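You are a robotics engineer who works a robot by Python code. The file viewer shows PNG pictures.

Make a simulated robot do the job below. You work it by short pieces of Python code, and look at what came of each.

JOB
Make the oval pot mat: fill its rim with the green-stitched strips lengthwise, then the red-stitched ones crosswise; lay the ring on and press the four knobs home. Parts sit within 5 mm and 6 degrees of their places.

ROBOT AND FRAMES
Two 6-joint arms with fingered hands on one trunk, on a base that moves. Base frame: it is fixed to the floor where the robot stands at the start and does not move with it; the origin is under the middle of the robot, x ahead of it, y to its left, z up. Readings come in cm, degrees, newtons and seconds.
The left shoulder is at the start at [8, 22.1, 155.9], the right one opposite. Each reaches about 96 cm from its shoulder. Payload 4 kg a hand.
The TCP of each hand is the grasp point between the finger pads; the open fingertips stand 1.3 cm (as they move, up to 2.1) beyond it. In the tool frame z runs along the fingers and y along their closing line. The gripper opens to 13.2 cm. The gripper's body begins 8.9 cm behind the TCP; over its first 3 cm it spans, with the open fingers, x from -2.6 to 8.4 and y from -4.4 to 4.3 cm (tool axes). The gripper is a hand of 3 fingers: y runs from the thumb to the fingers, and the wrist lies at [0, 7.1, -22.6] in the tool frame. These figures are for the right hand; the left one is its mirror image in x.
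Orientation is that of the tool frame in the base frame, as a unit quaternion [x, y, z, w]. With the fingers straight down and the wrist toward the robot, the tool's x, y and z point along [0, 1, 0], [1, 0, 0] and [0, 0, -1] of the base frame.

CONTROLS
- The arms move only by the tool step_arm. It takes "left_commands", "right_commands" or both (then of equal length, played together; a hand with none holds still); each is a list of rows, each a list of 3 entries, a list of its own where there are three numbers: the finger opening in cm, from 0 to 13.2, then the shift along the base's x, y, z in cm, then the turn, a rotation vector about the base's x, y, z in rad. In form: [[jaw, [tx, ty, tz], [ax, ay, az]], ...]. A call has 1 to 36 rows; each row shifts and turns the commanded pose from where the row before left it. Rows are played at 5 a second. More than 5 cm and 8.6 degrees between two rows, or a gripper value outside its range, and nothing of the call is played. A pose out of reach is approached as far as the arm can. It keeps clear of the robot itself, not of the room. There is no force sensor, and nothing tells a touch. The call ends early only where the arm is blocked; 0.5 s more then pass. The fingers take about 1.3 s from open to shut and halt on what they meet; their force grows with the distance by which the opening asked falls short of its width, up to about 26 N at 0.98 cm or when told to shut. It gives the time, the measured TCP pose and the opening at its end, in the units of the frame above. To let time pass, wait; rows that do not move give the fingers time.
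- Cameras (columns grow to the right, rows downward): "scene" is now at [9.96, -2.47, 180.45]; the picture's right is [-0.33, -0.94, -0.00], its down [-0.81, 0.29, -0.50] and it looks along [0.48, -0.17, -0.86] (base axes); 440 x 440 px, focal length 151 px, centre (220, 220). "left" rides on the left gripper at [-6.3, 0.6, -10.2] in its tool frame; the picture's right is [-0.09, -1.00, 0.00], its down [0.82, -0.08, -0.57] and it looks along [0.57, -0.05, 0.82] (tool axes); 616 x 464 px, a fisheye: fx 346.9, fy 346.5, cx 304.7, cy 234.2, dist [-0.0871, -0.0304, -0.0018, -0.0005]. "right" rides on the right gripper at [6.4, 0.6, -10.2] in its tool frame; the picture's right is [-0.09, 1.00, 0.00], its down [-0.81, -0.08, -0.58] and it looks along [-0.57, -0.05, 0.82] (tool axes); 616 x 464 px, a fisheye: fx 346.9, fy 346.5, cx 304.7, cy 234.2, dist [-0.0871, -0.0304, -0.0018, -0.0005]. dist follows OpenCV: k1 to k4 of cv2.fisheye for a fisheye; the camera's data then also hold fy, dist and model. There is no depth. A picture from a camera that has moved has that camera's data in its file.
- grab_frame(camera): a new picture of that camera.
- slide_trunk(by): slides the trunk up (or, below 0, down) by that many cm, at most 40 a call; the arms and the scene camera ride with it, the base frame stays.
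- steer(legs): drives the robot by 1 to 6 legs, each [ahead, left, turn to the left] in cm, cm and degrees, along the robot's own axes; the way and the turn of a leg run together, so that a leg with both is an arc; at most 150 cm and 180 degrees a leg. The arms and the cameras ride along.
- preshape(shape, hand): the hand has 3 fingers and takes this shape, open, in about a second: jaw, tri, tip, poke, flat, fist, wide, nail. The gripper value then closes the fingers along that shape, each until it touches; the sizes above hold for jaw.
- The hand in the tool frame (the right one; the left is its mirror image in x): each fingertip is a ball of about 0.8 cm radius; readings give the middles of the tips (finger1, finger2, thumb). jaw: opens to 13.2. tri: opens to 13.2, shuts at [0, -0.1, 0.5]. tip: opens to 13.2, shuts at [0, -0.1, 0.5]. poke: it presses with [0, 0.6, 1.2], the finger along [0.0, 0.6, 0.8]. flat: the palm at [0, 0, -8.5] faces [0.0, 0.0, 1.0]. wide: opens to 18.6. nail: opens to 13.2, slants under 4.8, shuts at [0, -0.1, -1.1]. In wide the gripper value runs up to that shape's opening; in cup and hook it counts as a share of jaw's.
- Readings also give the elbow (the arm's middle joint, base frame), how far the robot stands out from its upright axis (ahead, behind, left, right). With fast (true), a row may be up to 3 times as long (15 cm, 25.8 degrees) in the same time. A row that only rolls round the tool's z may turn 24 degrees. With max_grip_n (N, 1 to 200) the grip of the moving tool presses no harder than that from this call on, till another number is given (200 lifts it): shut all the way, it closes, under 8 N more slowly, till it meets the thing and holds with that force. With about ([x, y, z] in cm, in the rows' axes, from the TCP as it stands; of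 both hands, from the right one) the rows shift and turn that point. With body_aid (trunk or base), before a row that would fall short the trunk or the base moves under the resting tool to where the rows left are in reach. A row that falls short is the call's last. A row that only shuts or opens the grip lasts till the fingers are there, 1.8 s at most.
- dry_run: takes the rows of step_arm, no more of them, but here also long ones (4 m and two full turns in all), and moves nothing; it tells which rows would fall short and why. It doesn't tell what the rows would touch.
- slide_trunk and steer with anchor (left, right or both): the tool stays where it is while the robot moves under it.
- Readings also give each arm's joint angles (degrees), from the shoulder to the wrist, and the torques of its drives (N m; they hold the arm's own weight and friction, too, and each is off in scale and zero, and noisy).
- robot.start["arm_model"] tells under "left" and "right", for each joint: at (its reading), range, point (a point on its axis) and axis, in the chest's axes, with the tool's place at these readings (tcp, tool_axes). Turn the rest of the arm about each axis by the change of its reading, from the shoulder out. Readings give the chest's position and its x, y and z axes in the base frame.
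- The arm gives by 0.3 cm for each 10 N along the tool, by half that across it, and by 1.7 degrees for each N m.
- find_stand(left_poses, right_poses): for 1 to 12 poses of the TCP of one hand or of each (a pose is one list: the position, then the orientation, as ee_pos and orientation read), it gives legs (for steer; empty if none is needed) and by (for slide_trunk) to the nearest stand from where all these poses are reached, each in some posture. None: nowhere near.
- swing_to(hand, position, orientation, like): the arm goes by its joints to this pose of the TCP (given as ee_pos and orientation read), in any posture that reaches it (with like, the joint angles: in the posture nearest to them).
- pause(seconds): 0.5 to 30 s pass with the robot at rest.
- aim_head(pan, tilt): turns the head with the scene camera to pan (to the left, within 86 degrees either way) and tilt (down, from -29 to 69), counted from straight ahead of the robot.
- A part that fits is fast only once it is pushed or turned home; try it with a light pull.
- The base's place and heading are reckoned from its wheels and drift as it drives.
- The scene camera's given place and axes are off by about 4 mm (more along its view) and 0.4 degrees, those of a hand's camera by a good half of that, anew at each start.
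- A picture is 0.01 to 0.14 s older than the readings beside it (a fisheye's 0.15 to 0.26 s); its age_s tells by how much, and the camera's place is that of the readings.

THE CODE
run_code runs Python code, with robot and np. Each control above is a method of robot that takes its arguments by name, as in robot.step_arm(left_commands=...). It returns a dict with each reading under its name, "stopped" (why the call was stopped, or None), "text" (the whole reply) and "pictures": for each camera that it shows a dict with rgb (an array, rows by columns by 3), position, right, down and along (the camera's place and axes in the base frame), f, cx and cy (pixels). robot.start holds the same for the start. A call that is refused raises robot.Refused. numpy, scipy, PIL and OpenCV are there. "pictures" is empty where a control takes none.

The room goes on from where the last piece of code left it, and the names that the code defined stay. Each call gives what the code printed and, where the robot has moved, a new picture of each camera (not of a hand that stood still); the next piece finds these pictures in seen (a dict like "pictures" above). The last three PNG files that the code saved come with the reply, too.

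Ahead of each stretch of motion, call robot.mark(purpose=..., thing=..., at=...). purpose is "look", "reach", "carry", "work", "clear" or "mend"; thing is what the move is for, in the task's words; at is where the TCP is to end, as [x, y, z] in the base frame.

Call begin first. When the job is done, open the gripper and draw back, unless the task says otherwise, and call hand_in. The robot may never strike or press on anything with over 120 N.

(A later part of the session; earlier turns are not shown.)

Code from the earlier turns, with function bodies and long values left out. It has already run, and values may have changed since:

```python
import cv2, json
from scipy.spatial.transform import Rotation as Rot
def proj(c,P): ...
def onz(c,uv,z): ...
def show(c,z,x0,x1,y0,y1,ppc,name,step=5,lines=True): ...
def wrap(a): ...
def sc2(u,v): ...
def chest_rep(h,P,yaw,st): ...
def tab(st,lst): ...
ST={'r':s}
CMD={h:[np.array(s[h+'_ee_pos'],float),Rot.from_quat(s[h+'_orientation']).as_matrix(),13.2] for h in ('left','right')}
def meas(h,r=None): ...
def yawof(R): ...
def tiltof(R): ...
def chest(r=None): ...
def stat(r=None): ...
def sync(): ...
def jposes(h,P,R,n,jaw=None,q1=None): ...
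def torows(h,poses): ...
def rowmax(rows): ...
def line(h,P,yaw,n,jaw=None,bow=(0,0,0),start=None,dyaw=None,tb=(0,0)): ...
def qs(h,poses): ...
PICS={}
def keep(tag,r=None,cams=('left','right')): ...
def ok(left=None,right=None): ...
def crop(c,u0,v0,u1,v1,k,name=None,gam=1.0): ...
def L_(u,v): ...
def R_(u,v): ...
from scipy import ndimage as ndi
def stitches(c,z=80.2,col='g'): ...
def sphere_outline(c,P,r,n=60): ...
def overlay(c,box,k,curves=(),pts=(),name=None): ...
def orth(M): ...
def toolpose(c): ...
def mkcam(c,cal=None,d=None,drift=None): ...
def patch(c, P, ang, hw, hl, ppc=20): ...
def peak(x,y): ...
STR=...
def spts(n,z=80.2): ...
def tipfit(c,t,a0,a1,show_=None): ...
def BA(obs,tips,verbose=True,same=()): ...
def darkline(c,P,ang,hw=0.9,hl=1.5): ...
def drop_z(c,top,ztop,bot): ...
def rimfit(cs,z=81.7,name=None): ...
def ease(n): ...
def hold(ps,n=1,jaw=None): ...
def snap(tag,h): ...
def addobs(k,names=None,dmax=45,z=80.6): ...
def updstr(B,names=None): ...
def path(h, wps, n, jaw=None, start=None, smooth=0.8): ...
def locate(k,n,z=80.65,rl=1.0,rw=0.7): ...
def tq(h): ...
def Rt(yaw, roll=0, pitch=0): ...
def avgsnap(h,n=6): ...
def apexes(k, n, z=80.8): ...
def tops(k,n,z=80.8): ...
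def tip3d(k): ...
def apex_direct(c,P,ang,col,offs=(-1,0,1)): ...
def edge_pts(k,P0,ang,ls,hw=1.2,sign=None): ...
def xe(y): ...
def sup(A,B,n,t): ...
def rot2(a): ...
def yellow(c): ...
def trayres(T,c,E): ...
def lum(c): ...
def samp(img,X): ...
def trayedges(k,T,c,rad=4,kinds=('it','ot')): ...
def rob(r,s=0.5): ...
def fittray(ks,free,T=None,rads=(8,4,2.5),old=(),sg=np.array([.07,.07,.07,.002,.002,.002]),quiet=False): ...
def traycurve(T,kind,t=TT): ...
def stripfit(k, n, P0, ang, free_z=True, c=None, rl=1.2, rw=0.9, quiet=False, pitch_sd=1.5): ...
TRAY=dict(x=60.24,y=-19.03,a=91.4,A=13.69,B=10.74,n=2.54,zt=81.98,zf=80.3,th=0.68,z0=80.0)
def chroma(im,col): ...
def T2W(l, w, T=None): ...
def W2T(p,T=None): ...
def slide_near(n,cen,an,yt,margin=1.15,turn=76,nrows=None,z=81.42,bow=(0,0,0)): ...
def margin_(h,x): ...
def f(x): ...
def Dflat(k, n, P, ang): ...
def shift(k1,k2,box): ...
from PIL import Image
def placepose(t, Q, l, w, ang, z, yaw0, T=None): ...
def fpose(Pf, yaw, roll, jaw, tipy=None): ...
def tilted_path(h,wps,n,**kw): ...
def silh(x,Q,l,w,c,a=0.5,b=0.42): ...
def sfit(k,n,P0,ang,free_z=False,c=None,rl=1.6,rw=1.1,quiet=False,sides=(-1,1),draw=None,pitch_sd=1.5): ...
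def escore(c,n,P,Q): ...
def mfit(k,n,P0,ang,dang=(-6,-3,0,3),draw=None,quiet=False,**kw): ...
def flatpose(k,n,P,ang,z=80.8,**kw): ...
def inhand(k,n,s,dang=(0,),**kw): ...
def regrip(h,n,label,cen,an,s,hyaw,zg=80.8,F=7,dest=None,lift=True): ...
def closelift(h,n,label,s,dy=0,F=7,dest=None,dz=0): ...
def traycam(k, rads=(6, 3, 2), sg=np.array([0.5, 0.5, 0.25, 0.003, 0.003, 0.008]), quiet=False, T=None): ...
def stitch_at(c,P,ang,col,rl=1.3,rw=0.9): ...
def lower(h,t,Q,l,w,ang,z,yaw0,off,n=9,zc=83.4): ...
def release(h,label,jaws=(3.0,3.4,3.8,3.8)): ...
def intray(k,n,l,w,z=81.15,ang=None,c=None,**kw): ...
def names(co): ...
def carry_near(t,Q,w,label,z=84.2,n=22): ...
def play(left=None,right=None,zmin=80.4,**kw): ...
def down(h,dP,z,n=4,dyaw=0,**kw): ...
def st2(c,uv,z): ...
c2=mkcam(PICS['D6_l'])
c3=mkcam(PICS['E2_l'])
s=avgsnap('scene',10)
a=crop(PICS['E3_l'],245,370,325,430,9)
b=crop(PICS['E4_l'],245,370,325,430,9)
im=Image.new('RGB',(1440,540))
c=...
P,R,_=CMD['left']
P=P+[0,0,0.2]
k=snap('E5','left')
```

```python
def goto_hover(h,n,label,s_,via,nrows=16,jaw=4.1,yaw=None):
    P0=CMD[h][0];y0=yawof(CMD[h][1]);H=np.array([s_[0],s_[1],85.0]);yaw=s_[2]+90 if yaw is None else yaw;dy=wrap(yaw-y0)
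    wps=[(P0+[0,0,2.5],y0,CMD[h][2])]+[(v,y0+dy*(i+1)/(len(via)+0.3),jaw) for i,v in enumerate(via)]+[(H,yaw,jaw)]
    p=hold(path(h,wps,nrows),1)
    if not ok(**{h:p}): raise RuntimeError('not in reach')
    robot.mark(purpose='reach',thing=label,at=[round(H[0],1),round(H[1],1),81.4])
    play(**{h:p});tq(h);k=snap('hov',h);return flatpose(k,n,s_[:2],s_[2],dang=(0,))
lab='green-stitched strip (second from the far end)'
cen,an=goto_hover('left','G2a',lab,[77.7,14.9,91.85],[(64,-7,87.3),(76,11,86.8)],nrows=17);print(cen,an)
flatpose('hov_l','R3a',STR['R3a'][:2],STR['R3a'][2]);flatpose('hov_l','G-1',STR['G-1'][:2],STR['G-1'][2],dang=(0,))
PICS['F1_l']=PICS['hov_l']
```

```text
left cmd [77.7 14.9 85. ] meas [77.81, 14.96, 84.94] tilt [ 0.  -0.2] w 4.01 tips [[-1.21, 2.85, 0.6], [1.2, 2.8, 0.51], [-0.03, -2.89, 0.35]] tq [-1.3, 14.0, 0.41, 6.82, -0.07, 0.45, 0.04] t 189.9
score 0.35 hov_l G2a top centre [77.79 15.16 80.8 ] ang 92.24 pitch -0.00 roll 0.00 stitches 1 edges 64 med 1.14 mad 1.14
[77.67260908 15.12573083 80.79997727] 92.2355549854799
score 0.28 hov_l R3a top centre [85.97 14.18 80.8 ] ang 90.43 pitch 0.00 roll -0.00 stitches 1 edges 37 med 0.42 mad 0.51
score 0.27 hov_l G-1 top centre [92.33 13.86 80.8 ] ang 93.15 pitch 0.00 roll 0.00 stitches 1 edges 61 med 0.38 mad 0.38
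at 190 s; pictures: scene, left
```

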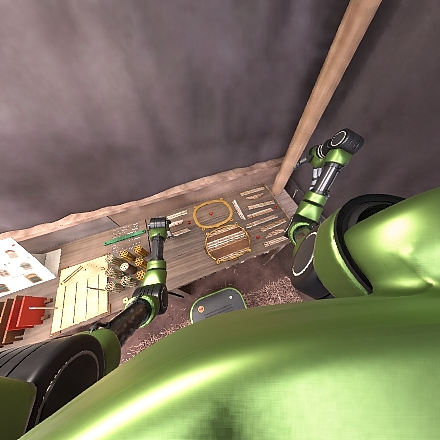

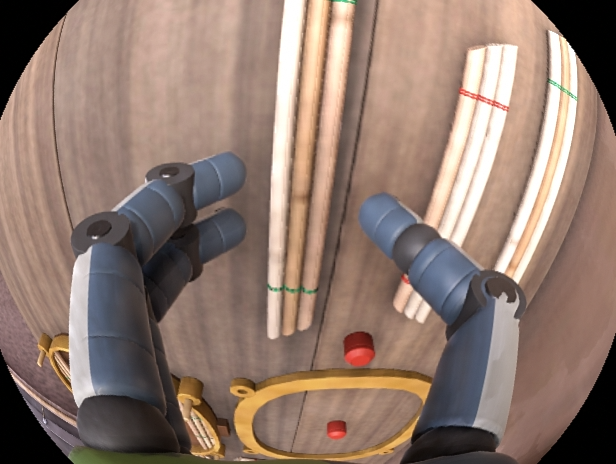

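```python
def to_edge(n,lab,cen,an,nrows,back=0.2,margin_in=0.85,bow=(0,0,0)):
    u=np.array([np.cos(np.radians(an)),np.sin(np.radians(an)),0])
    slide_near(lab,cen-back*u,an,11.0,margin=margin_in,turn=79,nrows=nrows,bow=bow)
    k=snap('edge','left');P=CMD['left'][0];cen,an=flatpose(k,n,P+[.2,0,0],166,draw='a.png');c=mkcam(PICS[k])
    e=np.array(edge_pts(k,(xe(11),11),91.3,(3,4,5,6,8)));ex=np.median(e[:,0]+0.023*(e[:,1]-11));mg=cen[0]+c['tcp'][0]-P[0]-ex
    print(cen,an,c['tcp'],'edge',ex,'margin',mg);return cen,an,mg
cen,an,mg=to_edge('G2a',lab,cen,an,19)
```

```text
joint margin 8.0
left cmd [45.65 11.   81.42] meas [45.76, 11.05, 81.73] tilt [0.1 0.2] w 2.44 tips [[-1.26, 1.75, 0.52], [1.32, 1.78, 0.54], [0.03, -2.05, 0.26]] tq [-1.06, 0.53, 0.84, 3.68, 0.45, -0.54, -0.21] t 196.3
score 0.35 edge_l G2a top centre [46.05 11.12 80.8 ] ang 168.17 pitch -0.00 roll -0.00 stitches 1 edges 49 med 0.45 mad 0.69
[45.9503263  11.18289511 80.79997932] 168.17042837663578 [45.74937757 10.94073454 81.72366956] edge 44.814 margin 1.2387038684703526
at 196 s; pictures: scene, left, a.png
```

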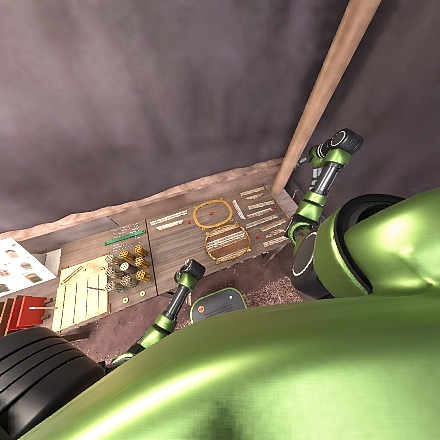

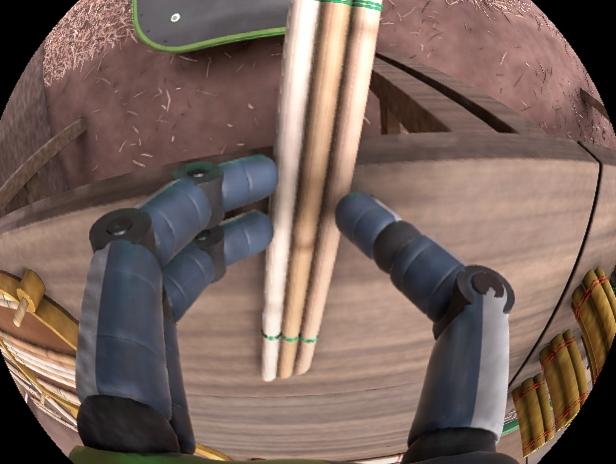

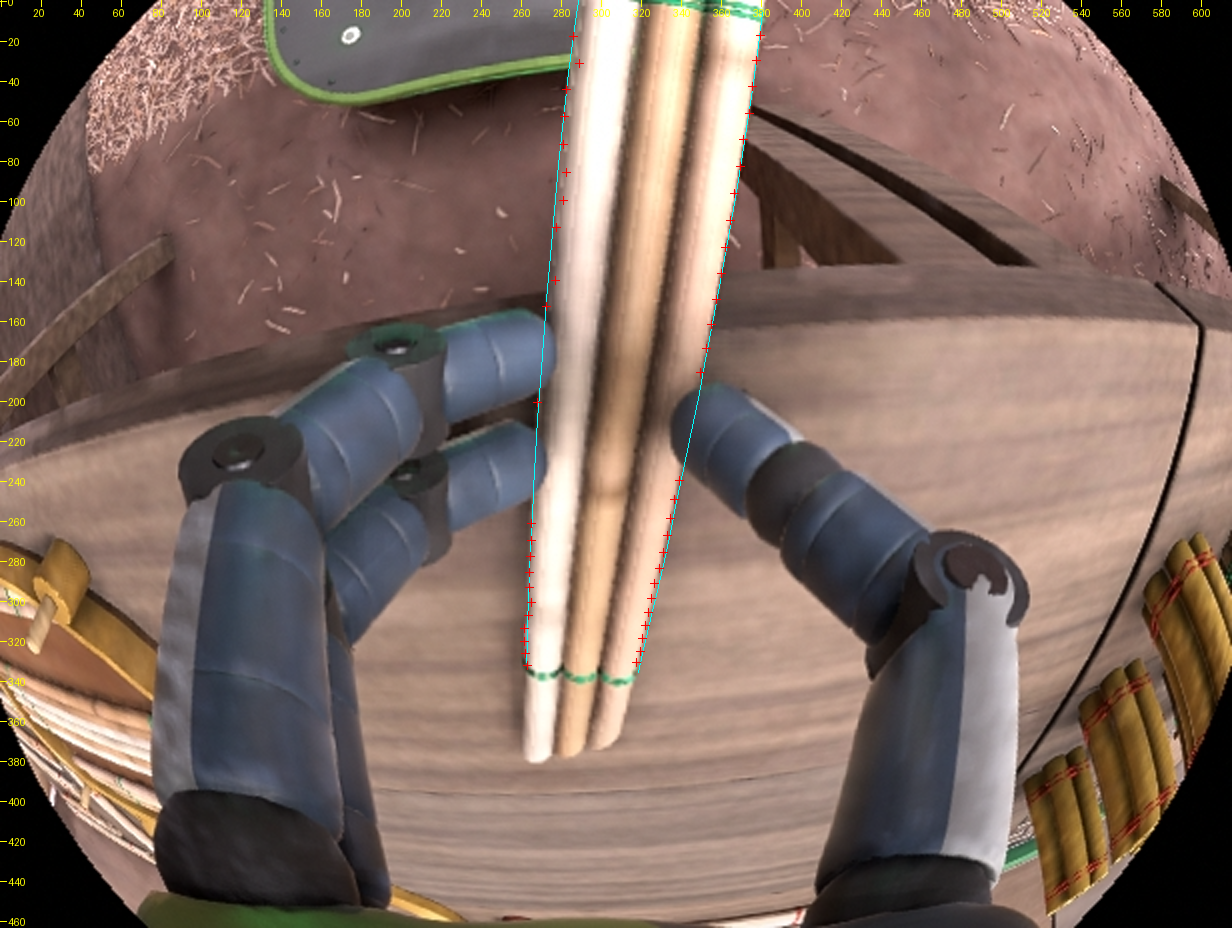

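```python
r=regrip('left','G2a',lab,cen,an,3.1,an+90,dest=[66,-16,82.7])
if r is not None and abs(r[0][2]+0.05)<0.3:
    t,Q=r;PICS['held_l']=PICS['tmp2_l']
    if carry_near(t,Q,5.95,lab,z=83.6,n=23):
        k=snap('F2','left');r=inhand(k,'G2a',3.1);c=mkcam(PICS[k]);print(W2T(c['tcp']+c['R']@t));intray(k,'G+1',-0.1,2.7,81.2,rl=0.3,rw=0.3,sides=());intray(k,'G+3',0,9.2,81.2,rl=0.3,rw=0.3,sides=())
```

```text
left cmd [42.92 11.82 80.8 ] meas [42.95, 11.79, 80.71] tilt [-0.2  0.3] w 4.02 tips [[-1.2, 2.66, 0.48], [1.17, 2.72, 0.51], [0.03, -2.84, 0.32]] tq [-1.53, 2.13, 0.42, 5.88, -0.26, -0.3, 0.01] t 199.0
tmp_l G2a in hand: top centre (tool) [3.17 0.09 0.17] yaw off -0.82 pitch 0.09 roll 1.07 stitches 2
left cmd [42.9  11.73 80.8 ] meas [42.91, 11.59, 80.72] tilt [-0.2  0.3] w 2.9 tips [[-1.21, 2.11, 0.54], [1.19, 2.11, 0.49], [-0.06, -2.18, 0.24]] tq [-1.51, 1.45, 0.51, 5.79, -0.37, -0.45, 0.06] t 200.8
tmp1_l G2a in hand: top centre (tool) [ 3.26 -0.1   0.  ] yaw off 0.52 pitch 0.30 roll 0.39 stitches 2
left cmd [42.9  11.73 81.8 ] meas [43.0, 11.63, 81.92] tilt [-0.2  0.3] w 2.89 tips [[-1.21, 2.11, 0.54], [1.19, 2.11, 0.49], [-0.06, -2.18, 0.24]] tq [-1.55, 2.09, 0.48, 6.13, -0.39, -0.52, -0.04] t 201.8
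tmp2_l G2a in hand: top centre (tool) [ 3.26 -0.11  0.03] yaw off 0.56 pitch -0.74 roll -1.07 stitches 2
margin 9.6 [ 65.8352045  -15.60552029  83.6       ] 180.9908624996857
left cmd [ 65.84 -15.61  83.6 ] meas [65.98, -15.72, 83.48] tilt [ 0.1 -0.1] w 2.85 tips [[-1.21, 2.11, 0.54], [1.19, 2.11, 0.49], [-0.06, -2.18, 0.24]] tq [-1.34, 18.0, 0.66, 5.96, -0.5, 0.2, 0.03] t 206.9
F2_l G2a in hand: top centre (tool) [ 3.33 -0.07  0.36] yaw off -0.12 pitch -0.10 roll 2.45 stitches 1
[-0.09079989  5.82218685]
F2_l G+1 l,w [-0.18  2.53] z 81.20 ang off -0.87 pitch 0.00 stitches 2
F2_l G+3 l,w [-0.1  9.2] z 81.20 ang off 0.33 pitch -0.00 stitches 2
at 207 s; pictures: scene, left
```

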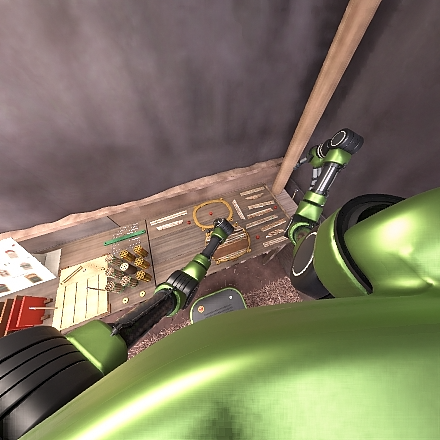

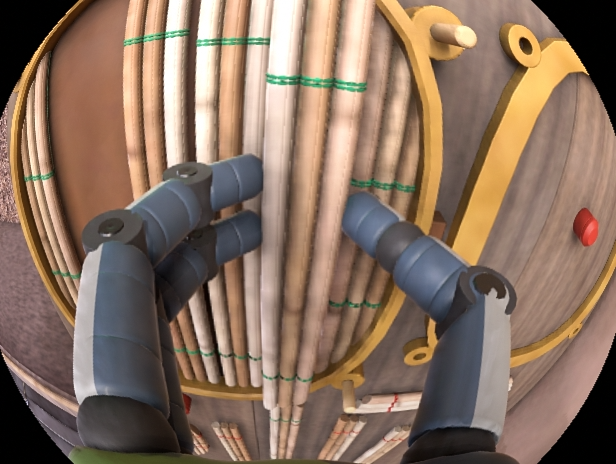

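```python
PLACED={'G-3':(-0.1,-9.2,0),'G+3':(0,9.2,0),'G+1':(-0.08,2.69,0),'G0':(0.1,-0.63,0)}
ZT={'g':81.2,'r':82.05}
def Sxy(n,l,w,a,s_l,s_w):
    ang=np.radians(TRAY['a']+a+(0 if STR[n][4]=='g' else -90));e=np.array([np.cos(ang),np.sin(ang)]);return T2W(l,w)+s_l*e+s_w*np.array([-e[1],e[0]])
def drawplaced(k,name,c=None,box=(0,0,616,464),sc=2,held=None):
    c=c or mkcam(PICS[k]);pts=[]
    for n,(l,w,a) in PLACED.items():
        for sg in (-1,1):
            for sw in (-1.5,-0.5,0.5,1.5): pts.append(proj(c,np.r_[Sxy(n,l,w,a,sg*STR[n][3]/2,sw),ZT[STR[n][4]]-0.4]))
    if held:
        n,t,Q=held
        for sg in (-1,1):
            for sw in (-1.5,-.5,.5,1.5): pts.append(proj(c,c['tcp']+c['R']@(t+Q@[sg*STR[n][3]/2,sw,-0.4])))
    overlay(c,box,sc,pts=pts,name=name)
PICS['F2_l']['rgb']=avgsnap('left',4)
drawplaced('F2_l','a.png',box=(110,20,450,410),sc=4,held=('G2a',t,Q))
```

```text
at 207 s; pictures: a.png
```

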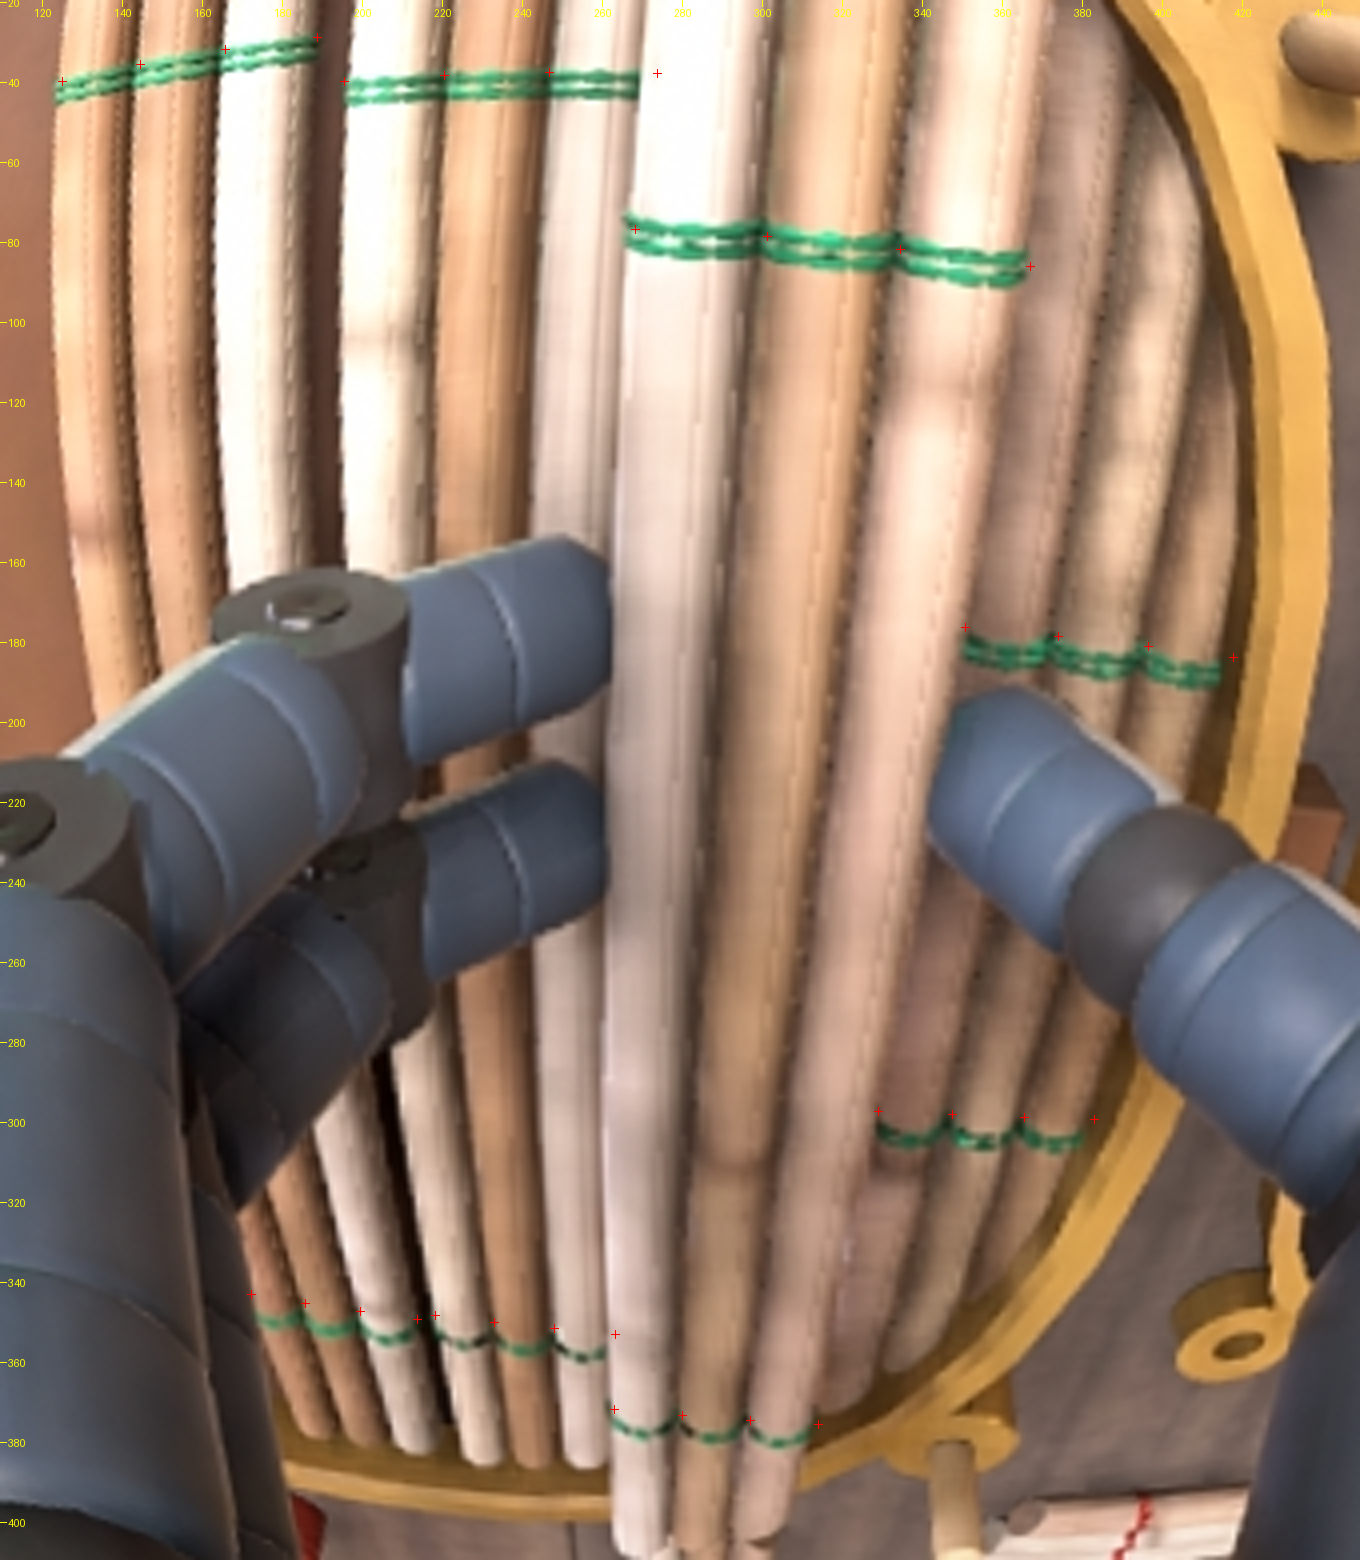

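```python
down('left',(0.12,0.0),82.8,n=3)
release('left',lab)
k=snap('F3','left');PICS[k]['rgb']=avgsnap('left',4);intray(k,'G2a',0,5.95,81.2,rl=0.45,rw=0.25,sides=())
```

```text
left cmd [ 65.96 -15.61  82.8 ] meas [65.98, -15.59, 82.78] tilt [ 0.1 -0.1] w 2.85 tips [[-1.21, 2.11, 0.54], [1.19, 2.11, 0.49], [-0.06, -2.18, 0.24]] tq [-1.88, 17.72, 0.73, 5.6, -0.31, 0.2, 0.05] t 207.8
F3_l G2a l,w [0.05 5.89] z 81.20 ang off 0.35 pitch -0.00 stitches 2
at 210 s; pictures: scene, left
```

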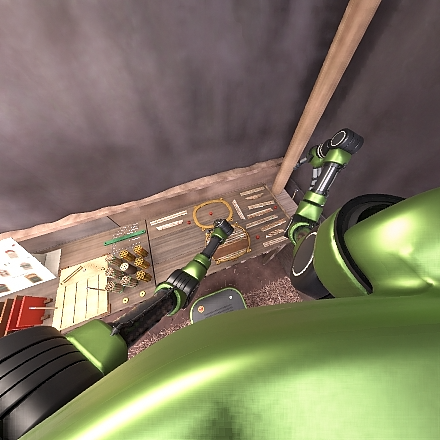

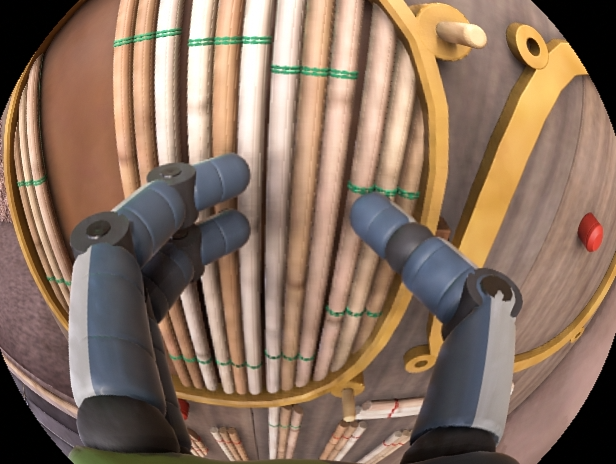

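```python
PLACED['G2a']=(0.05,5.9,0.2)
stat()
for z in (148.8,145,142,139):
    tab((16.85,0.27,z,-0.1),[('left',(92.2,13.7,81.4),183.4),('left',(92.2,13.7,85),183.4),('left',(86,14.2,81.4),180.4),('left',(45.4,22,81.4),259),('left',(42.4,22.6,80.8),258),('left',(42.4,22.6,84),258),('left',(45.7,8,81.4),259),('left',(42.7,8.6,80.8),258),('left',(42.7,8.6,82.5),255),('left',(45.7,4,81.4),256),('left',(42.7,4.6,80.8),255),('left',(57,-16,82.7),181.5),('left',(57,-28,83.5),271.5),('left',(57,-10,83.5),271.5)])
```

```text
left [ 65.98 -15.6   82.77] yaw -178.9 tilt [ 0.1 -0.1] w 3.82 q [-48.0, 23.0, 0.0, 55.9, -36.2, -55.9, -115.8]
right [ 66.34 -61.43 118.04] yaw 179.9 tilt [-0.2  0.1] w 13.18 q [48.5, 35.3, 0.0, 97.6, 29.3, -102.0, 145.6]
t 209.2 chest [16.91, 0.21, 148.77] base [16.39, 0.2, -0.1] stopped None
(16.85, 0.27, 148.8, -0.1)
   left (92.2, 13.7, 81.4) 183.4 far 76.1
   left (92.2, 13.7, 85) 183.4 far 74.0
   left (86, 14.2, 81.4) 180.4 [  -9   36   31  -12  -28 -162] L71.1 m10
   left (45.4, 22, 81.4) 259 [-21 -25 105 -39 -89 -77] L49.5 m26
   left (42.4, 22.6, 80.8) 258 [-22 -29 107 -39 -87 -74] L48.8 m28
   left (42.4, 22.6, 84) 258 [-22 -30 113 -39 -91 -78] L45.9 m24
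   left (45.7, 8, 81.4) 259 [ -47  -13   96  -33 -107  -57] L53.6 m8
   left (42.7, 8.6, 80.8) 258 [ -51  -16   98  -31 -107  -54] L52.7 m8
   left (42.7, 8.6, 82.5) 255 [ -51  -17  102  -33 -108  -57] L51.1 m7
   left (45.7, 4, 81.4) 256 [ -52   -8   92  -32 -109  -55] L55.1 m6
   left (42.7, 4.6, 80.8) 255 [ -56  -12   94  -31 -109  -52] L54.3 m6
   left (57, -16, 82.7) 181.5 [ -56   14   68  -37  -64 -111] L63.6 m51
   left (57, -28, 83.5) 271.5 far 78.9
   left (57, -10, 83.5) 271.5 [ -50   23   56  -25 -111  -41] L66.9 m4
(16.85, 0.27, 145, -0.1)
   left (92.2, 13.7, 81.4) 183.4 far 73.9
   left (92.2, 13.7, 85) 183.4 [  -9   49   20  -15  -30 -157] L71.9 m15
   left (86, 14.2, 81.4) 180.4 [  -9   31   47   -9  -39 -166] L68.8 m6
   left (45.4, 22, 81.4) 259 [-21 -26 113 -39 -94 -81] L46.1 m21
   left (42.4, 22.6, 80.8) 258 [-22 -31 114 -39 -92 -78] L45.3 m23
   left (42.4, 22.6, 84) 258 [-22 -31 120 -39 -96 -81] L42.4 m19
   left (45.7, 8, 81.4) 259 [ -47  -13  103  -34 -112  -61] L50.4 m3
   left (42.7, 8.6, 80.8) 258 [ -51  -17  105  -33 -113  -57] L49.5 m2
   left (42.7, 8.6, 82.5) 255 [ -51  -18  109  -34 -113  -61] L47.9 m2
   left (45.7, 4, 81.4) 256 [ -52   -9  100  -33 -114  -59] L52.1 m1
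   left (42.7, 4.6, 80.8) 255 [ -56  -13  102  -32 -114  -56] L51.2 m1
   left (57, -16, 82.7) 181.5 [ -56   13   76  -35  -70 -115] L61.1 m45
   left (57, -28, 83.5) 271.5 far 76.9
   left (57, -10, 83.5) 271.5 [ -50   22   65  -27 -118  -44] L64.5 m-3
(16.85, 0.27, 142, -0.1)
   left (92.2, 13.7, 81.4) 183.4 far 72.3
   left (92.2, 13.7, 85) 183.4 [  -9   43   37  -12  -41 -162] L70.4 m10
   left (86, 14.2, 81.4) 180.4 [  -9   29   55   -8  -45 -167] L67.0 m5
   left (45.4, 22, 81.4) 259 [-21 -27 118 -40 -98 -84] L43.5 m17
   left (42.4, 22.6, 80.8) 258 [-22 -31 120 -39 -96 -81] L42.6 m19
   left (42.4, 22.6, 84) 258 [ -22  -32  125  -40 -100  -84] L39.7 m15
   left (45.7, 8, 81.4) 259 [ -47  -14  109  -35 -116  -64] L48.0 m-1
   left (42.7, 8.6, 80.8) 258 [ -51  -18  111  -34 -117  -60] L47.0 m-2
   left (42.7, 8.6, 82.5) 255 [ -51  -18  114  -36 -118  -64] L45.5 m-3
   left (45.7, 4, 81.4) 256 [ -52  -10  105  -35 -118  -62] L49.8 m-3
   left (42.7, 4.6, 80.8) 255 [ -56  -13  107  -33 -119  -59] L48.8 m-4
   left (57, -16, 82.7) 181.5 [ -56   13   82  -34  -74 -118] L59.2 m41
   left (57, -28, 83.5) 271.5 far 75.4
   left (57, -10, 83.5) 271.5 [ -50   21   71  -28 -122  -47] L62.7 m-7
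(16.85, 0.27, 139, -0.1)
   left (92.2, 13.7, 81.4) 183.4 [  -9   44   35  -12  -40 -161] L70.7 m11
   left (92.2, 13.7, 85) 183.4 [  -9   41   46  -10  -48 -164] L69.0 m8
   left (86, 14.2, 81.4) 180.4 [  -9   28   62   -8  -51 -168] L65.4 m4
   left (45.4, 22, 81.4) 259 [ -21  -27  123  -40 -101  -87] L40.9 m14
   left (42.4, 22.6, 80.8) 258 [-22 -32 125 -40 -99 -84] L39.9 m16
   left (42.4, 22.6, 84) 258 [ -22  -32  130  -41 -103  -88] L37.0 m12
   left (45.7, 8, 81.4) 259 [ -47  -14  114  -37 -121  -67] L45.7 m-6
   left (42.7, 8.6, 80.8) 258 [ -51  -18  116  -35 -121  -63] L44.6 m-6
   left (42.7, 8.6, 82.5) 255 [ -51  -18  119  -37 -122  -68] L43.1 m-7
   left (45.7, 4, 81.4) 256 [ -52   -9  110  -36 -122  -66] L47.5 m-7
   left (42.7, 4.6, 80.8) 255 [ -56  -13  112  -35 -123  -62] L46.4 m-8
   left (57, -16, 82.7) 181.5 [ -56   13   87  -34  -78 -121] L57.3 m37
   left (57, -28, 83.5) 271.5 far 74.0
   left (57, -10, 83.5) 271.5 [ -50   21   76  -30 -127  -50] L61.1 m-12
at 210 s; pictures: none, as the robot has not moved
```

```python
ya=TRAY['a']+90;off=np.array([0.1,-0.03,0])
def interp_poses(keys,ns):
    # keys: list of (P,R,jaw); straight legs with ns rows each, corners rounded
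    from scipy.spatial.transform import Slerp
    S=np.r_[0,np.cumsum(ns)].astype(float);N=int(S[-1]);tt=np.linspace(0,N,40*N+1)
    Rr=Rot.from_matrix([k[1] for k in keys]);rv=[np.zeros(3)]
    base=Rr[len(keys)//2];rv=(Rr*base.inv()).as_rotvec()
    V=np.c_[[k[0] for k in keys],rv,[k[2] for k in keys]];D=np.stack([np.interp(tt,S,V[:,i]) for i in range(7)],1)
    m=min(80,len(D)-2);pad=np.r_[2*D[0]-D[m:0:-1],D,2*D[-1]-D[-2:-m-2:-1]];D=ndi.gaussian_filter1d(pad,14,axis=0)[m:-m];D[-1]=V[-1]
    return [(D[40*i,:3].copy(),(Rot.from_rotvec(D[40*i,3:6])*base).as_matrix(),float(np.clip(D[40*i,6],0,13.2))) for i in range(1,N+1)]
fp=lambda w,z,l=0: fpose(np.r_[T2W(l,w),z]-off,ya,-20,3.8)
P0,Rc0,_=CMD['left']
keys=[(P0,Rc0,3.8),(P0+[-1,-0.5,1.0],Rt(ya,-4),3.8),fp(-3.4,83.2),fp(-3.7,81.45),fp(-3.2,81.35),fp(-2.15,81.35)]
p=hold(interp_poses(keys,[2,4,3,1,3]),1);print([x[0].round(1).tolist() for x in p])
if ok(p):
    robot.mark(purpose='work',thing='green-stitched strips, pressed together',at=p[-1][0].round(1).tolist())
    play(p);tq('left');k=snap('F4','left');PICS[k]['rgb']=avgsnap('left',4)
    for n,w in (('G0',0.15),('G+1',3.15),('G2a',6.15),('G+3',9.2)): intray(k,n,0,w,81.2,rl=0.3,rw=0.25,sides=())
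```

```text
[[65.5, -15.9, 83.3], [64.8, -16.2, 83.8], [63.5, -16.8, 84.0], [62.0, -17.6, 84.2], [60.5, -18.3, 84.4], [59.2, -18.9, 84.5], [58.9, -19.1, 84.0], [58.8, -19.1, 83.4], [58.8, -19.1, 82.9], [59.2, -19.0, 82.7], [59.6, -19.0, 82.7], [59.9, -19.0, 82.7], [60.3, -19.0, 82.7], [60.3, -19.0, 82.7]]
left cmd [ 60.27 -19.02  82.73] meas [60.39, -19.17, 82.65] tilt [19.3  0.4] w 3.94 tips [[-1.2, 2.74, 0.49], [1.13, 2.74, 0.51], [-0.03, -2.85, 0.38]] tq [-1.09, 15.65, 0.77, 5.55, -0.7, -0.03, 0.03] t 215.7
F4_l G0 l,w [0.   0.16] z 81.20 ang off 1.54 pitch -0.00 stitches 1
F4_l G+1 l,w [-0.08  3.59] z 81.20 ang off -3.74 pitch -0.00 stitches 1
F4_l G2a l,w [-0.02  6.23] z 81.20 ang off 0.39 pitch 0.00 stitches 2
F4_l G+3 l,w [0.   9.47] z 81.20 ang off 0.99 pitch 0.00 stitches 2
at 216 s; pictures: scene, left
```

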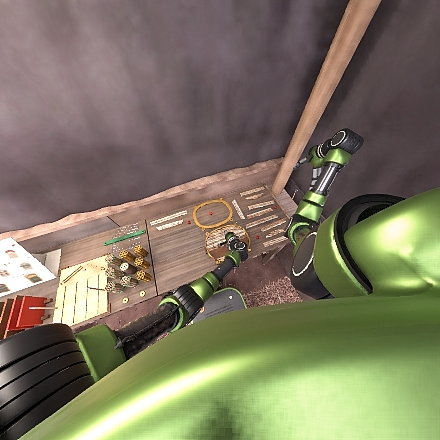

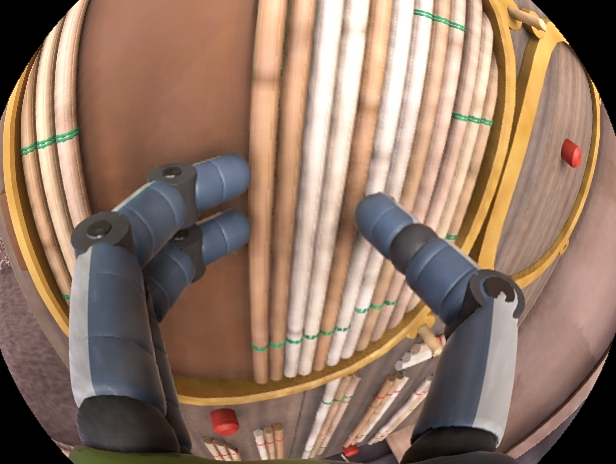

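```python
intray('F4_l','G0',0,0.15,81.2,rl=0.3,rw=0.2,sides=(1,));intray('F4_l','G-3',0,-9.2,81.2,rl=0.5,rw=0.3,sides=(-1,))
PLACED.update({'G0':(0.05,0.17,0),'G+1':(-0.05,3.17,0),'G2a':(0.03,6.18,0)})
P0,Rc0,_=CMD['left'];H=np.array([85.95,14.2,85.0]);lab='red-stitched strip that lies in the way of a green one'
keys=[(P0,Rc0,3.8),(P0+[-0.5,0.3,2.0],Rt(ya,-17),3.8),(np.array([65,-9,87.5]),Rt(184,-8),4.1),(np.array([83,10,87]),Rt(182),4.1),(H,Rt(180.4),4.1)]
p=hold(interp_poses(keys,[2,4,8,4]),1);print(min(margin_('left',x) for x in qs('left',p)))
if ok(p):
    robot.mark(purpose='reach',thing=lab,at=[86,14.2,81.4]);play(p);tq('left');k=snap('G1','left');PICS[k]['rgb']=avgsnap('left',4)
    cen,an=flatpose(k,'R3a',H[:2],90.4,dang=(0,));print(cen,an);print(flatpose(k,'G-1',(92.2,13.7),93.3,dang=(0,)))
    r_=stripfit(k,'R3a',np.r_[cen[:2],80.8],an,free_z=False)
    show(mkcam(PICS[k]),80.4,78,100,-4,22,36,'a.png',step=2)
```

```text
F4_l G0 l,w [0.   0.17] z 81.20 ang off 1.39 pitch -0.00 stitches 1
F4_l G-3 l,w [-0.21 -9.17] z 81.20 ang off 0.39 pitch -0.00 stitches 1
6.3
left cmd [85.95 14.2  85.  ] meas [86.15, 14.07, 84.87] tilt [ 0.  -0.2] w 4.2 tips [[-1.25, 2.83, 0.52], [1.29, 2.79, 0.46], [-0.02, -2.88, 0.44]] tq [-1.59, 19.98, 0.65, 5.91, -0.05, 0.42, 0.08] t 220.1
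score 0.39 G1_l R3a top centre [85.89 13.8  80.8 ] ang 90.17 pitch -0.00 roll -0.00 stitches 2 edges 51 med 0.46 mad 0.46
[85.7309416  13.94407058 80.79965628] 90.16599369082019
score 0.34 G1_l G-1 top centre [92.32 13.48 80.8 ] ang 92.90 pitch 0.01 roll 0.00 stitches 2 edges 57 med 0.18 mad 0.19
(array([92.1581768 , 13.63210976, 80.80040142]), np.float64(92.9041602466619))
G1_l R3a top centre [85.89 13.8  80.8 ] ang 90.18 pitch -0.00 roll -0.00 rms 1.82
at 220 s; pictures: scene, left, a.png
```

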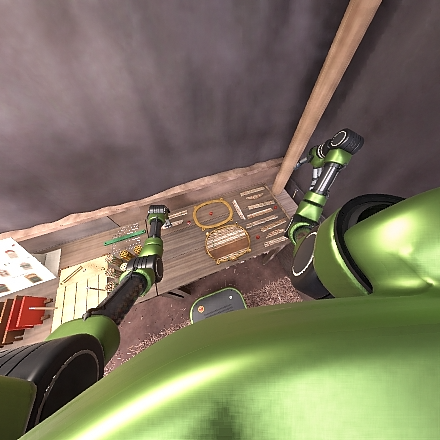

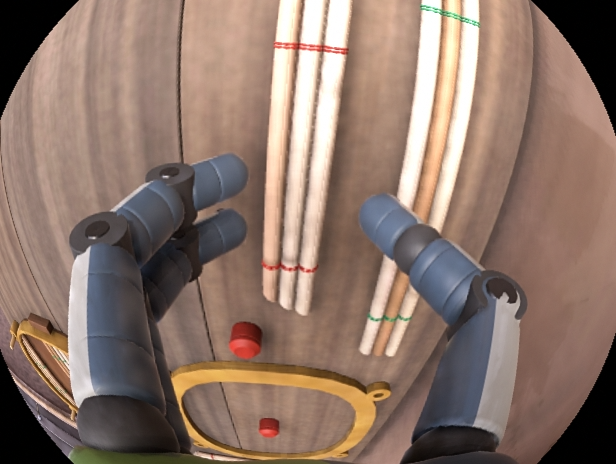

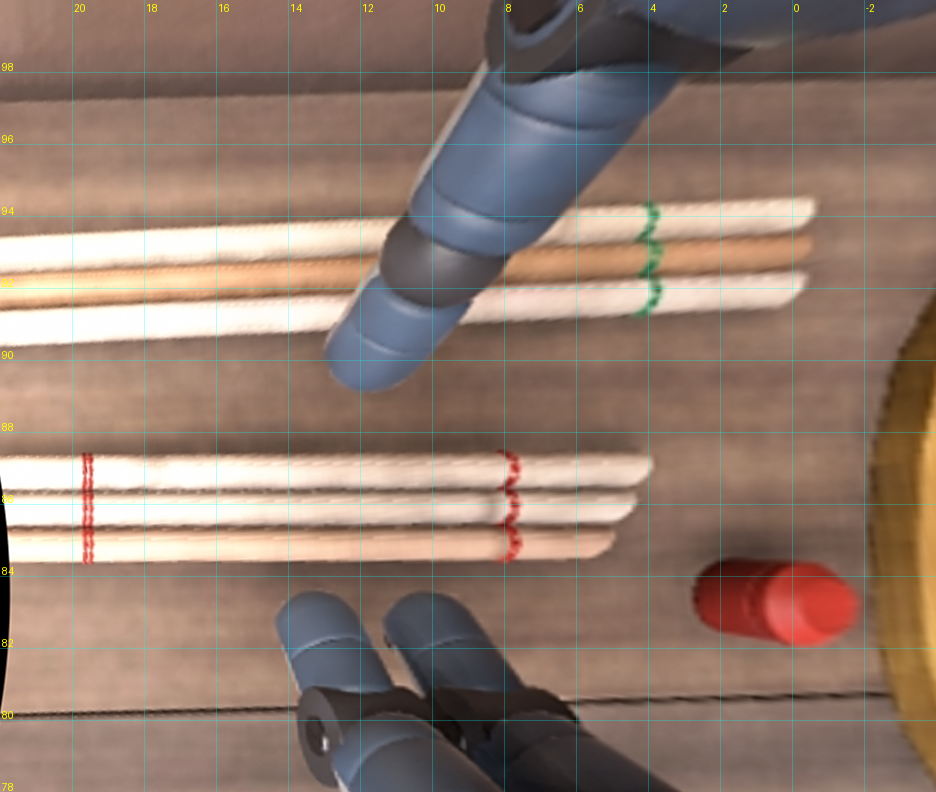

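```python
STR['R3a'][3]=11.47
for z in (148.8,140):
    tab((16.85,0.27,z,-0.1),[('right',(42.8,7.2,80.8),259),('right',(42.8,7.2,86),259),('right',(57.3,-28.3,83.5),271.5),('right',(63.4,-31.2,83.5),271.5),('right',(63.4,-19,83.5),271.5),('right',(63,-7,83.5),271.5),('right',(67.2,-47.4,81.4),181.5),('right',(67.6,-68.5,80.8),181.5),('right',(54,-22,83),361.5),('right',(54,-16,83),361.5),('right',(94.1,-53.6,81.4),180),('right',(88.2,-53.1,81.4),180),('right',(94.1,-53.6,81.4),0),('right',(79.7,-54,81.4),0)])
slide_near(lab,cen,an,6.5,margin=1.15,turn=79,nrows=22,bow=(0,3,0))
k=snap('edge','left');P=CMD['left'][0];cen,an=flatpose(k,'R3a',P,167,draw='a.png');c=mkcam(PICS[k])
e=np.array(edge_pts(k,(xe(6.5),6.5),91.3,(3,4,5,6,8)));ex=np.median(e[:,0]+0.023*(e[:,1]-6.5));print(cen,an,c['tcp'],ex,'margin',cen[0]+c['tcp'][0]-P[0]-ex)
```

```text
(16.85, 0.27, 148.8, -0.1)
   right (42.8, 7.2, 80.8) 259 [-52 -15  97  23 -48 143] L53.3 m29
   right (42.8, 7.2, 86) 259 [-52 -16 107  21 -56 147] L48.9 m25
   right (57.3, -28.3, 83.5) 271.5 [  22   -3   91   37 -103   70] L55.8 m12
   right (63.4, -31.2, 83.5) 271.5 [  23    7   78   37 -102   68] L60.4 m13
   right (63.4, -19, 83.5) 271.5 [  6   2  84  40 -93  82] L58.2 m22
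   right (63, -7, 83.5) 271.5 [-11   3  84  40 -82  95] L58.3 m33
   right (67.2, -47.4, 81.4) 181.5 [ 36  11  70  30 -52 130] L63.0 m42
   right (67.6, -68.5, 80.8) 181.5 far 74.8
   right (54, -22, 83) 361.5 [   0   -2   88   -1 -127   -2] L56.8 m-12
   right (54, -16, 83) 361.5 [  -9   -1   88    6 -126    9] L57.1 m-11
   right (94.1, -53.6, 81.4) 180 far 83.5
   right (88.2, -53.1, 81.4) 180 far 78.9
   right (94.1, -53.6, 81.4) 0 far 94.6
   right (79.7, -54, 81.4) 0 far 83.4
(16.85, 0.27, 140, -0.1)
   right (42.8, 7.2, 80.8) 259 [-52 -16 113  20 -62 149] L46.0 m23
   right (42.8, 7.2, 86) 259 [-52 -15 121  18 -70 152] L42.0 m20
   right (57.3, -28.3, 83.5) 271.5 [  22   -3  106   40 -115   79] L49.4 m0
   right (63.4, -31.2, 83.5) 271.5 [  23    7   94   40 -114   78] L54.5 m1
   right (63.4, -19, 83.5) 271.5 [   6    2  100   41 -104   92] L52.1 m11
   right (63, -7, 83.5) 271.5 [-11   2 100  40 -93 105] L52.2 m22
   right (67.2, -47.4, 81.4) 181.5 [ 36   9  88  25 -65 138] L57.1 m34
   right (67.6, -68.5, 80.8) 181.5 [ 52  38  41  37 -59 113] L69.8 m39
   right (54, -22, 83) 361.5 [   0   -2  104   -2 -141   -3] L50.4 m-26
   right (54, -16, 83) 361.5 [  -9   -2  103    8 -141   12] L50.7 m-26
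   right (94.1, -53.6, 81.4) 180 far 79.1
   right (88.2, -53.1, 81.4) 180 far 74.3
   right (94.1, -53.6, 81.4) 0 far 90.7
   right (79.7, -54, 81.4) 0 far 79.1
joint margin 6.6
left cmd [46.05  6.5  81.42] meas [46.15, 6.45, 81.6] tilt [0.4 0.2] w 2.48 tips [[-1.2, 1.99, 0.46], [1.23, 2.0, 0.53], [0.1, -2.12, 0.44]] tq [-1.65, 4.49, 0.42, 4.69, 0.32, -0.52, -0.08] t 226.9
score 0.40 edge_l R3a top centre [46.19  6.43 80.8 ] ang 168.20 pitch 0.01 roll -0.00 stitches 2 edges 36 med -0.21 mad 1.02
[46.13384026  6.53073821 80.80075055] 168.204036666901 [46.10236185  6.396641   81.59679637] 44.848 margin 1.33770211261551
at 227 s; pictures: scene, left, a.png
```

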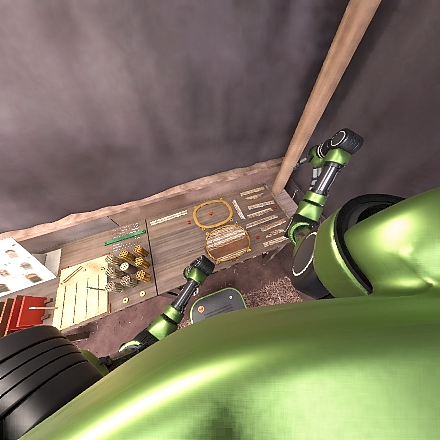

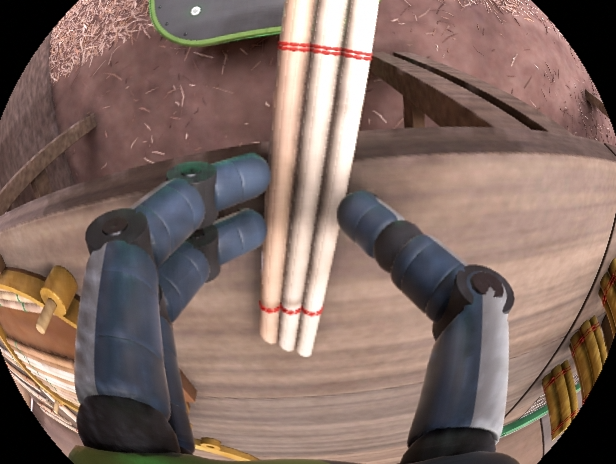

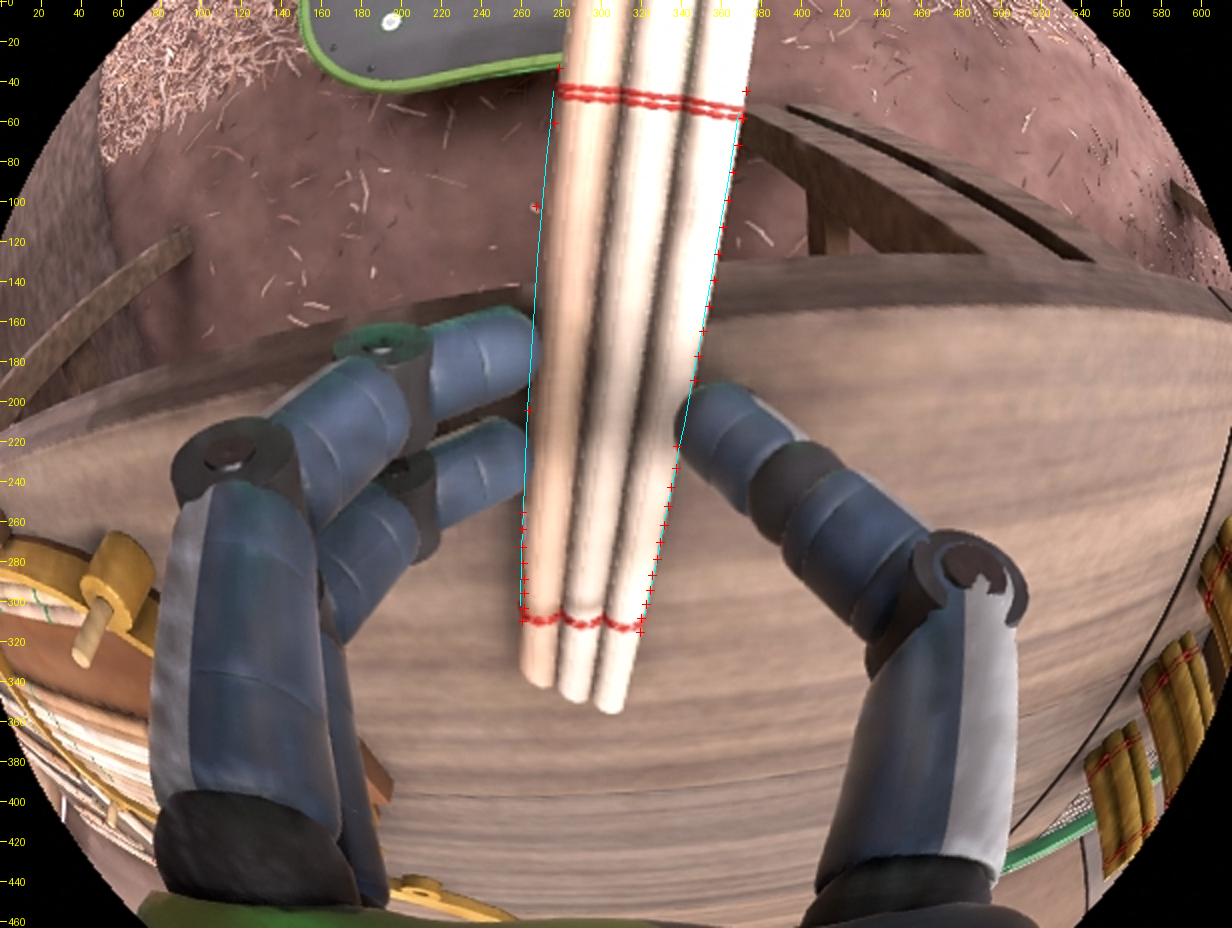

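```python
STR['R3a'][:3]=[46.17,6.48,168.2]
def trunk(by,**kw):
    z0=ST['r']['chest position'][2];r=robot.slide_trunk(by=by,**kw);ST['r']=r;dz=r['chest position'][2]-z0
    for h in ('left','right'):
        if kw.get('anchor') not in (h,'both'): CMD[h][0]=CMD[h][0]+[0,0,by if abs(dz-by)<0.4 else dz]
        print(h,'cmd',CMD[h][0].round(2),'meas',meas(h)[0])
    print('chest',r['chest position'],r['stopped'])
lab='green-stitched strip (next to the middle, near side)'
P0,Rc0,_=CMD['left']
p=[(P0,Rc0,3.8)];p+=path('left',[(P0+[0.3,0,2.6],255,4.1),((58,10,89),225,4.1),((84,13.5,95.0),186,4.1)],19,start=p[-1])
print(min(margin_('left',x) for x in qs('left',p)))
if ok(p):
    robot.mark(purpose='reach',thing=lab,at=[92.2,13.6,81.4]);play(p);trunk(-8.5)
    H=np.array([92.16,13.6,85.0]);p=hold(line('left',H,183,6,jaw=4.1),1)
    if ok(p):
        play(p);tq('left');k=snap('H1','left');cen,an=flatpose(k,'G-1',H[:2],93,dang=(0,));print(cen,an);stat()
```

```text
5.7
left cmd [84.  13.5 86.5] meas [84.16 13.39 86.54]
right cmd [ 66.38 -61.31 109.64] meas [ 66.36 -61.32 109.74]
chest [17.0, 0.36, 140.26] None
TEXT: time_s: 236.0
left_ee_pos: [91.88, 13.67, 84.43]
left_orientation: [0.729, -0.685, 0.007, -0.004]
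left_width: 4.11
left_shape: jaw
left_fingertips: [[-1.19, 2.81, 0.5], [1.19, 2.95, 0.5], [-0.03, -2.95, 0.37]]
left_joint angles: [-8.6, 38.5, 0.0, 47.4, -11.0, -46.0, -162.8]
left_joint torques: [-1.75, 26.19, 0.5, 8.17, -0.14, 0.76, 0.01]
left_elbow: [50.77, 18.47, 113.32]
right_ee_pos: [66.34, -61.32, 109.73]
right_orientation: [-0.707, 0.708, 0.002, -0.001]
right_width: 13.18
right_shape: jaw
right_fingertips: [[1.24, 7.3, 0.44], [-1.26, 7.48, 0.57], [-0.06, -7.54, 0.38]]
right_joint angles: 
Traceback (most recent call last):
  File "code109", line 16, in <module>
    play(p);tq('left');k=snap('H1','left');cen,an=flatpose(k,'G-1',H[:2],93,dang=(0,));print(cen,an);stat()
    ~~~~^^^
  File "code96", line 6, in play
    return _play0(left=left,right=right,**kw)
  File "code10", line 22, in play
    raise RuntimeError('move ended short: %s'%r['stopped'])
RuntimeError: move ended short: stopped in row 7 (left hand): the arm was blocked; the commanded pose is now the measured one
at 236 s; pictures: scene, right, left
```

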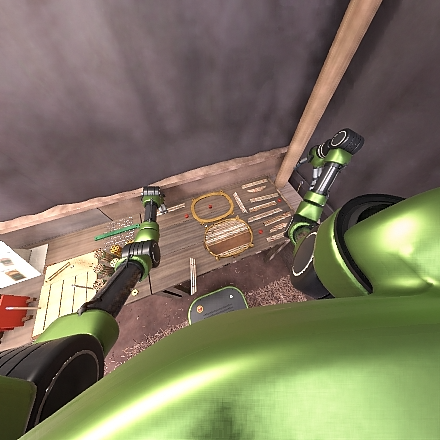

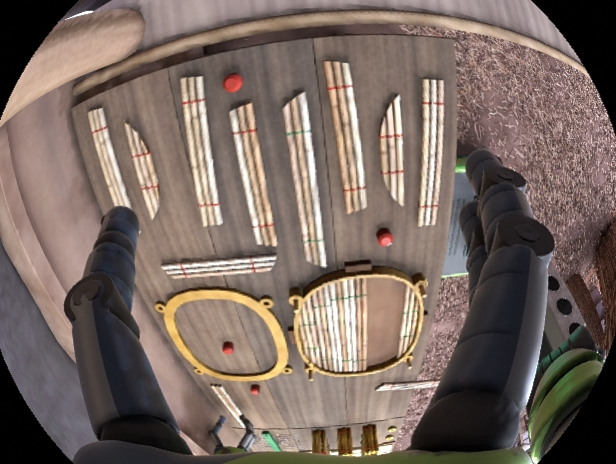

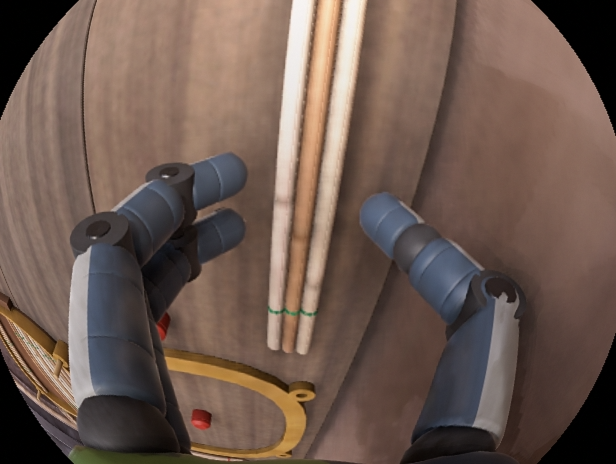

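```python
print(ST['r']['text'])
s=avgsnap('scene',8);Image.fromarray(cv2.resize(s[140:300,90:250],None,fx=6,fy=6,interpolation=cv2.INTER_CUBIC)).save('a.png')
rr=avgsnap('right',8);Image.fromarray(cv2.resize((255*(rr/255.)**0.7).astype(np.uint8),None,fx=2,fy=2,interpolation=cv2.INTER_CUBIC)).save('b.png')
Image.fromarray(cv2.resize((255*(s/255.)**0.8).astype(np.uint8),None,fx=2.5,fy=2.5,interpolation=cv2.INTER_CUBIC)).save('c.png')
```

```text
time_s: 236.0
left_ee_pos: [91.88, 13.67, 84.43]
left_orientation: [0.729, -0.685, 0.007, -0.004]
left_width: 4.11
left_shape: jaw
left_fingertips: [[-1.19, 2.81, 0.5], [1.19, 2.95, 0.5], [-0.03, -2.95, 0.37]]
left_joint angles: [-8.6, 38.5, 0.0, 47.4, -11.0, -46.0, -162.8]
left_joint torques: [-1.75, 26.19, 0.5, 8.17, -0.14, 0.76, 0.01]
left_elbow: [50.77, 18.47, 113.32]
right_ee_pos: [66.34, -61.32, 109.73]
right_orientation: [-0.707, 0.708, 0.002, -0.001]
right_width: 13.18
right_shape: jaw
right_fingertips: [[1.24, 7.3, 0.44], [-1.26, 7.48, 0.57], [-0.06, -7.54, 0.38]]
right_joint angles: [48.6, 35.4, 0.0, 97.6, 29.5, -102.1, 145.6]
right_joint torques: [1.19, 14.97, -1.12, 6.04, 0.45, 0.7, -0.02]
right_elbow: [40.67, -40.33, 111.63]
left joints allow a turn about the tool's z of: [0.0, -40.0]
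trunk travel left (down, up): [-65.5, 18.5]
robot x, y, heading: [16.4, 0.2, -0.1]
stands out: [82.1, 29.0, 30.1, 70.5]
chest position: [17.05, 0.38, 140.26]
chest axes: [[1.0, -0.0044, -0.0029], [0.0044, 1.0, 0.0012], [0.0029, -0.0012, 1.0]]
head pan, tilt: [-19.3, 59.5]
stopped in row 7 (left hand): the arm was blocked; the commanded pose is now the measured one
at 236 s; pictures: a.png, b.png, c.png
```

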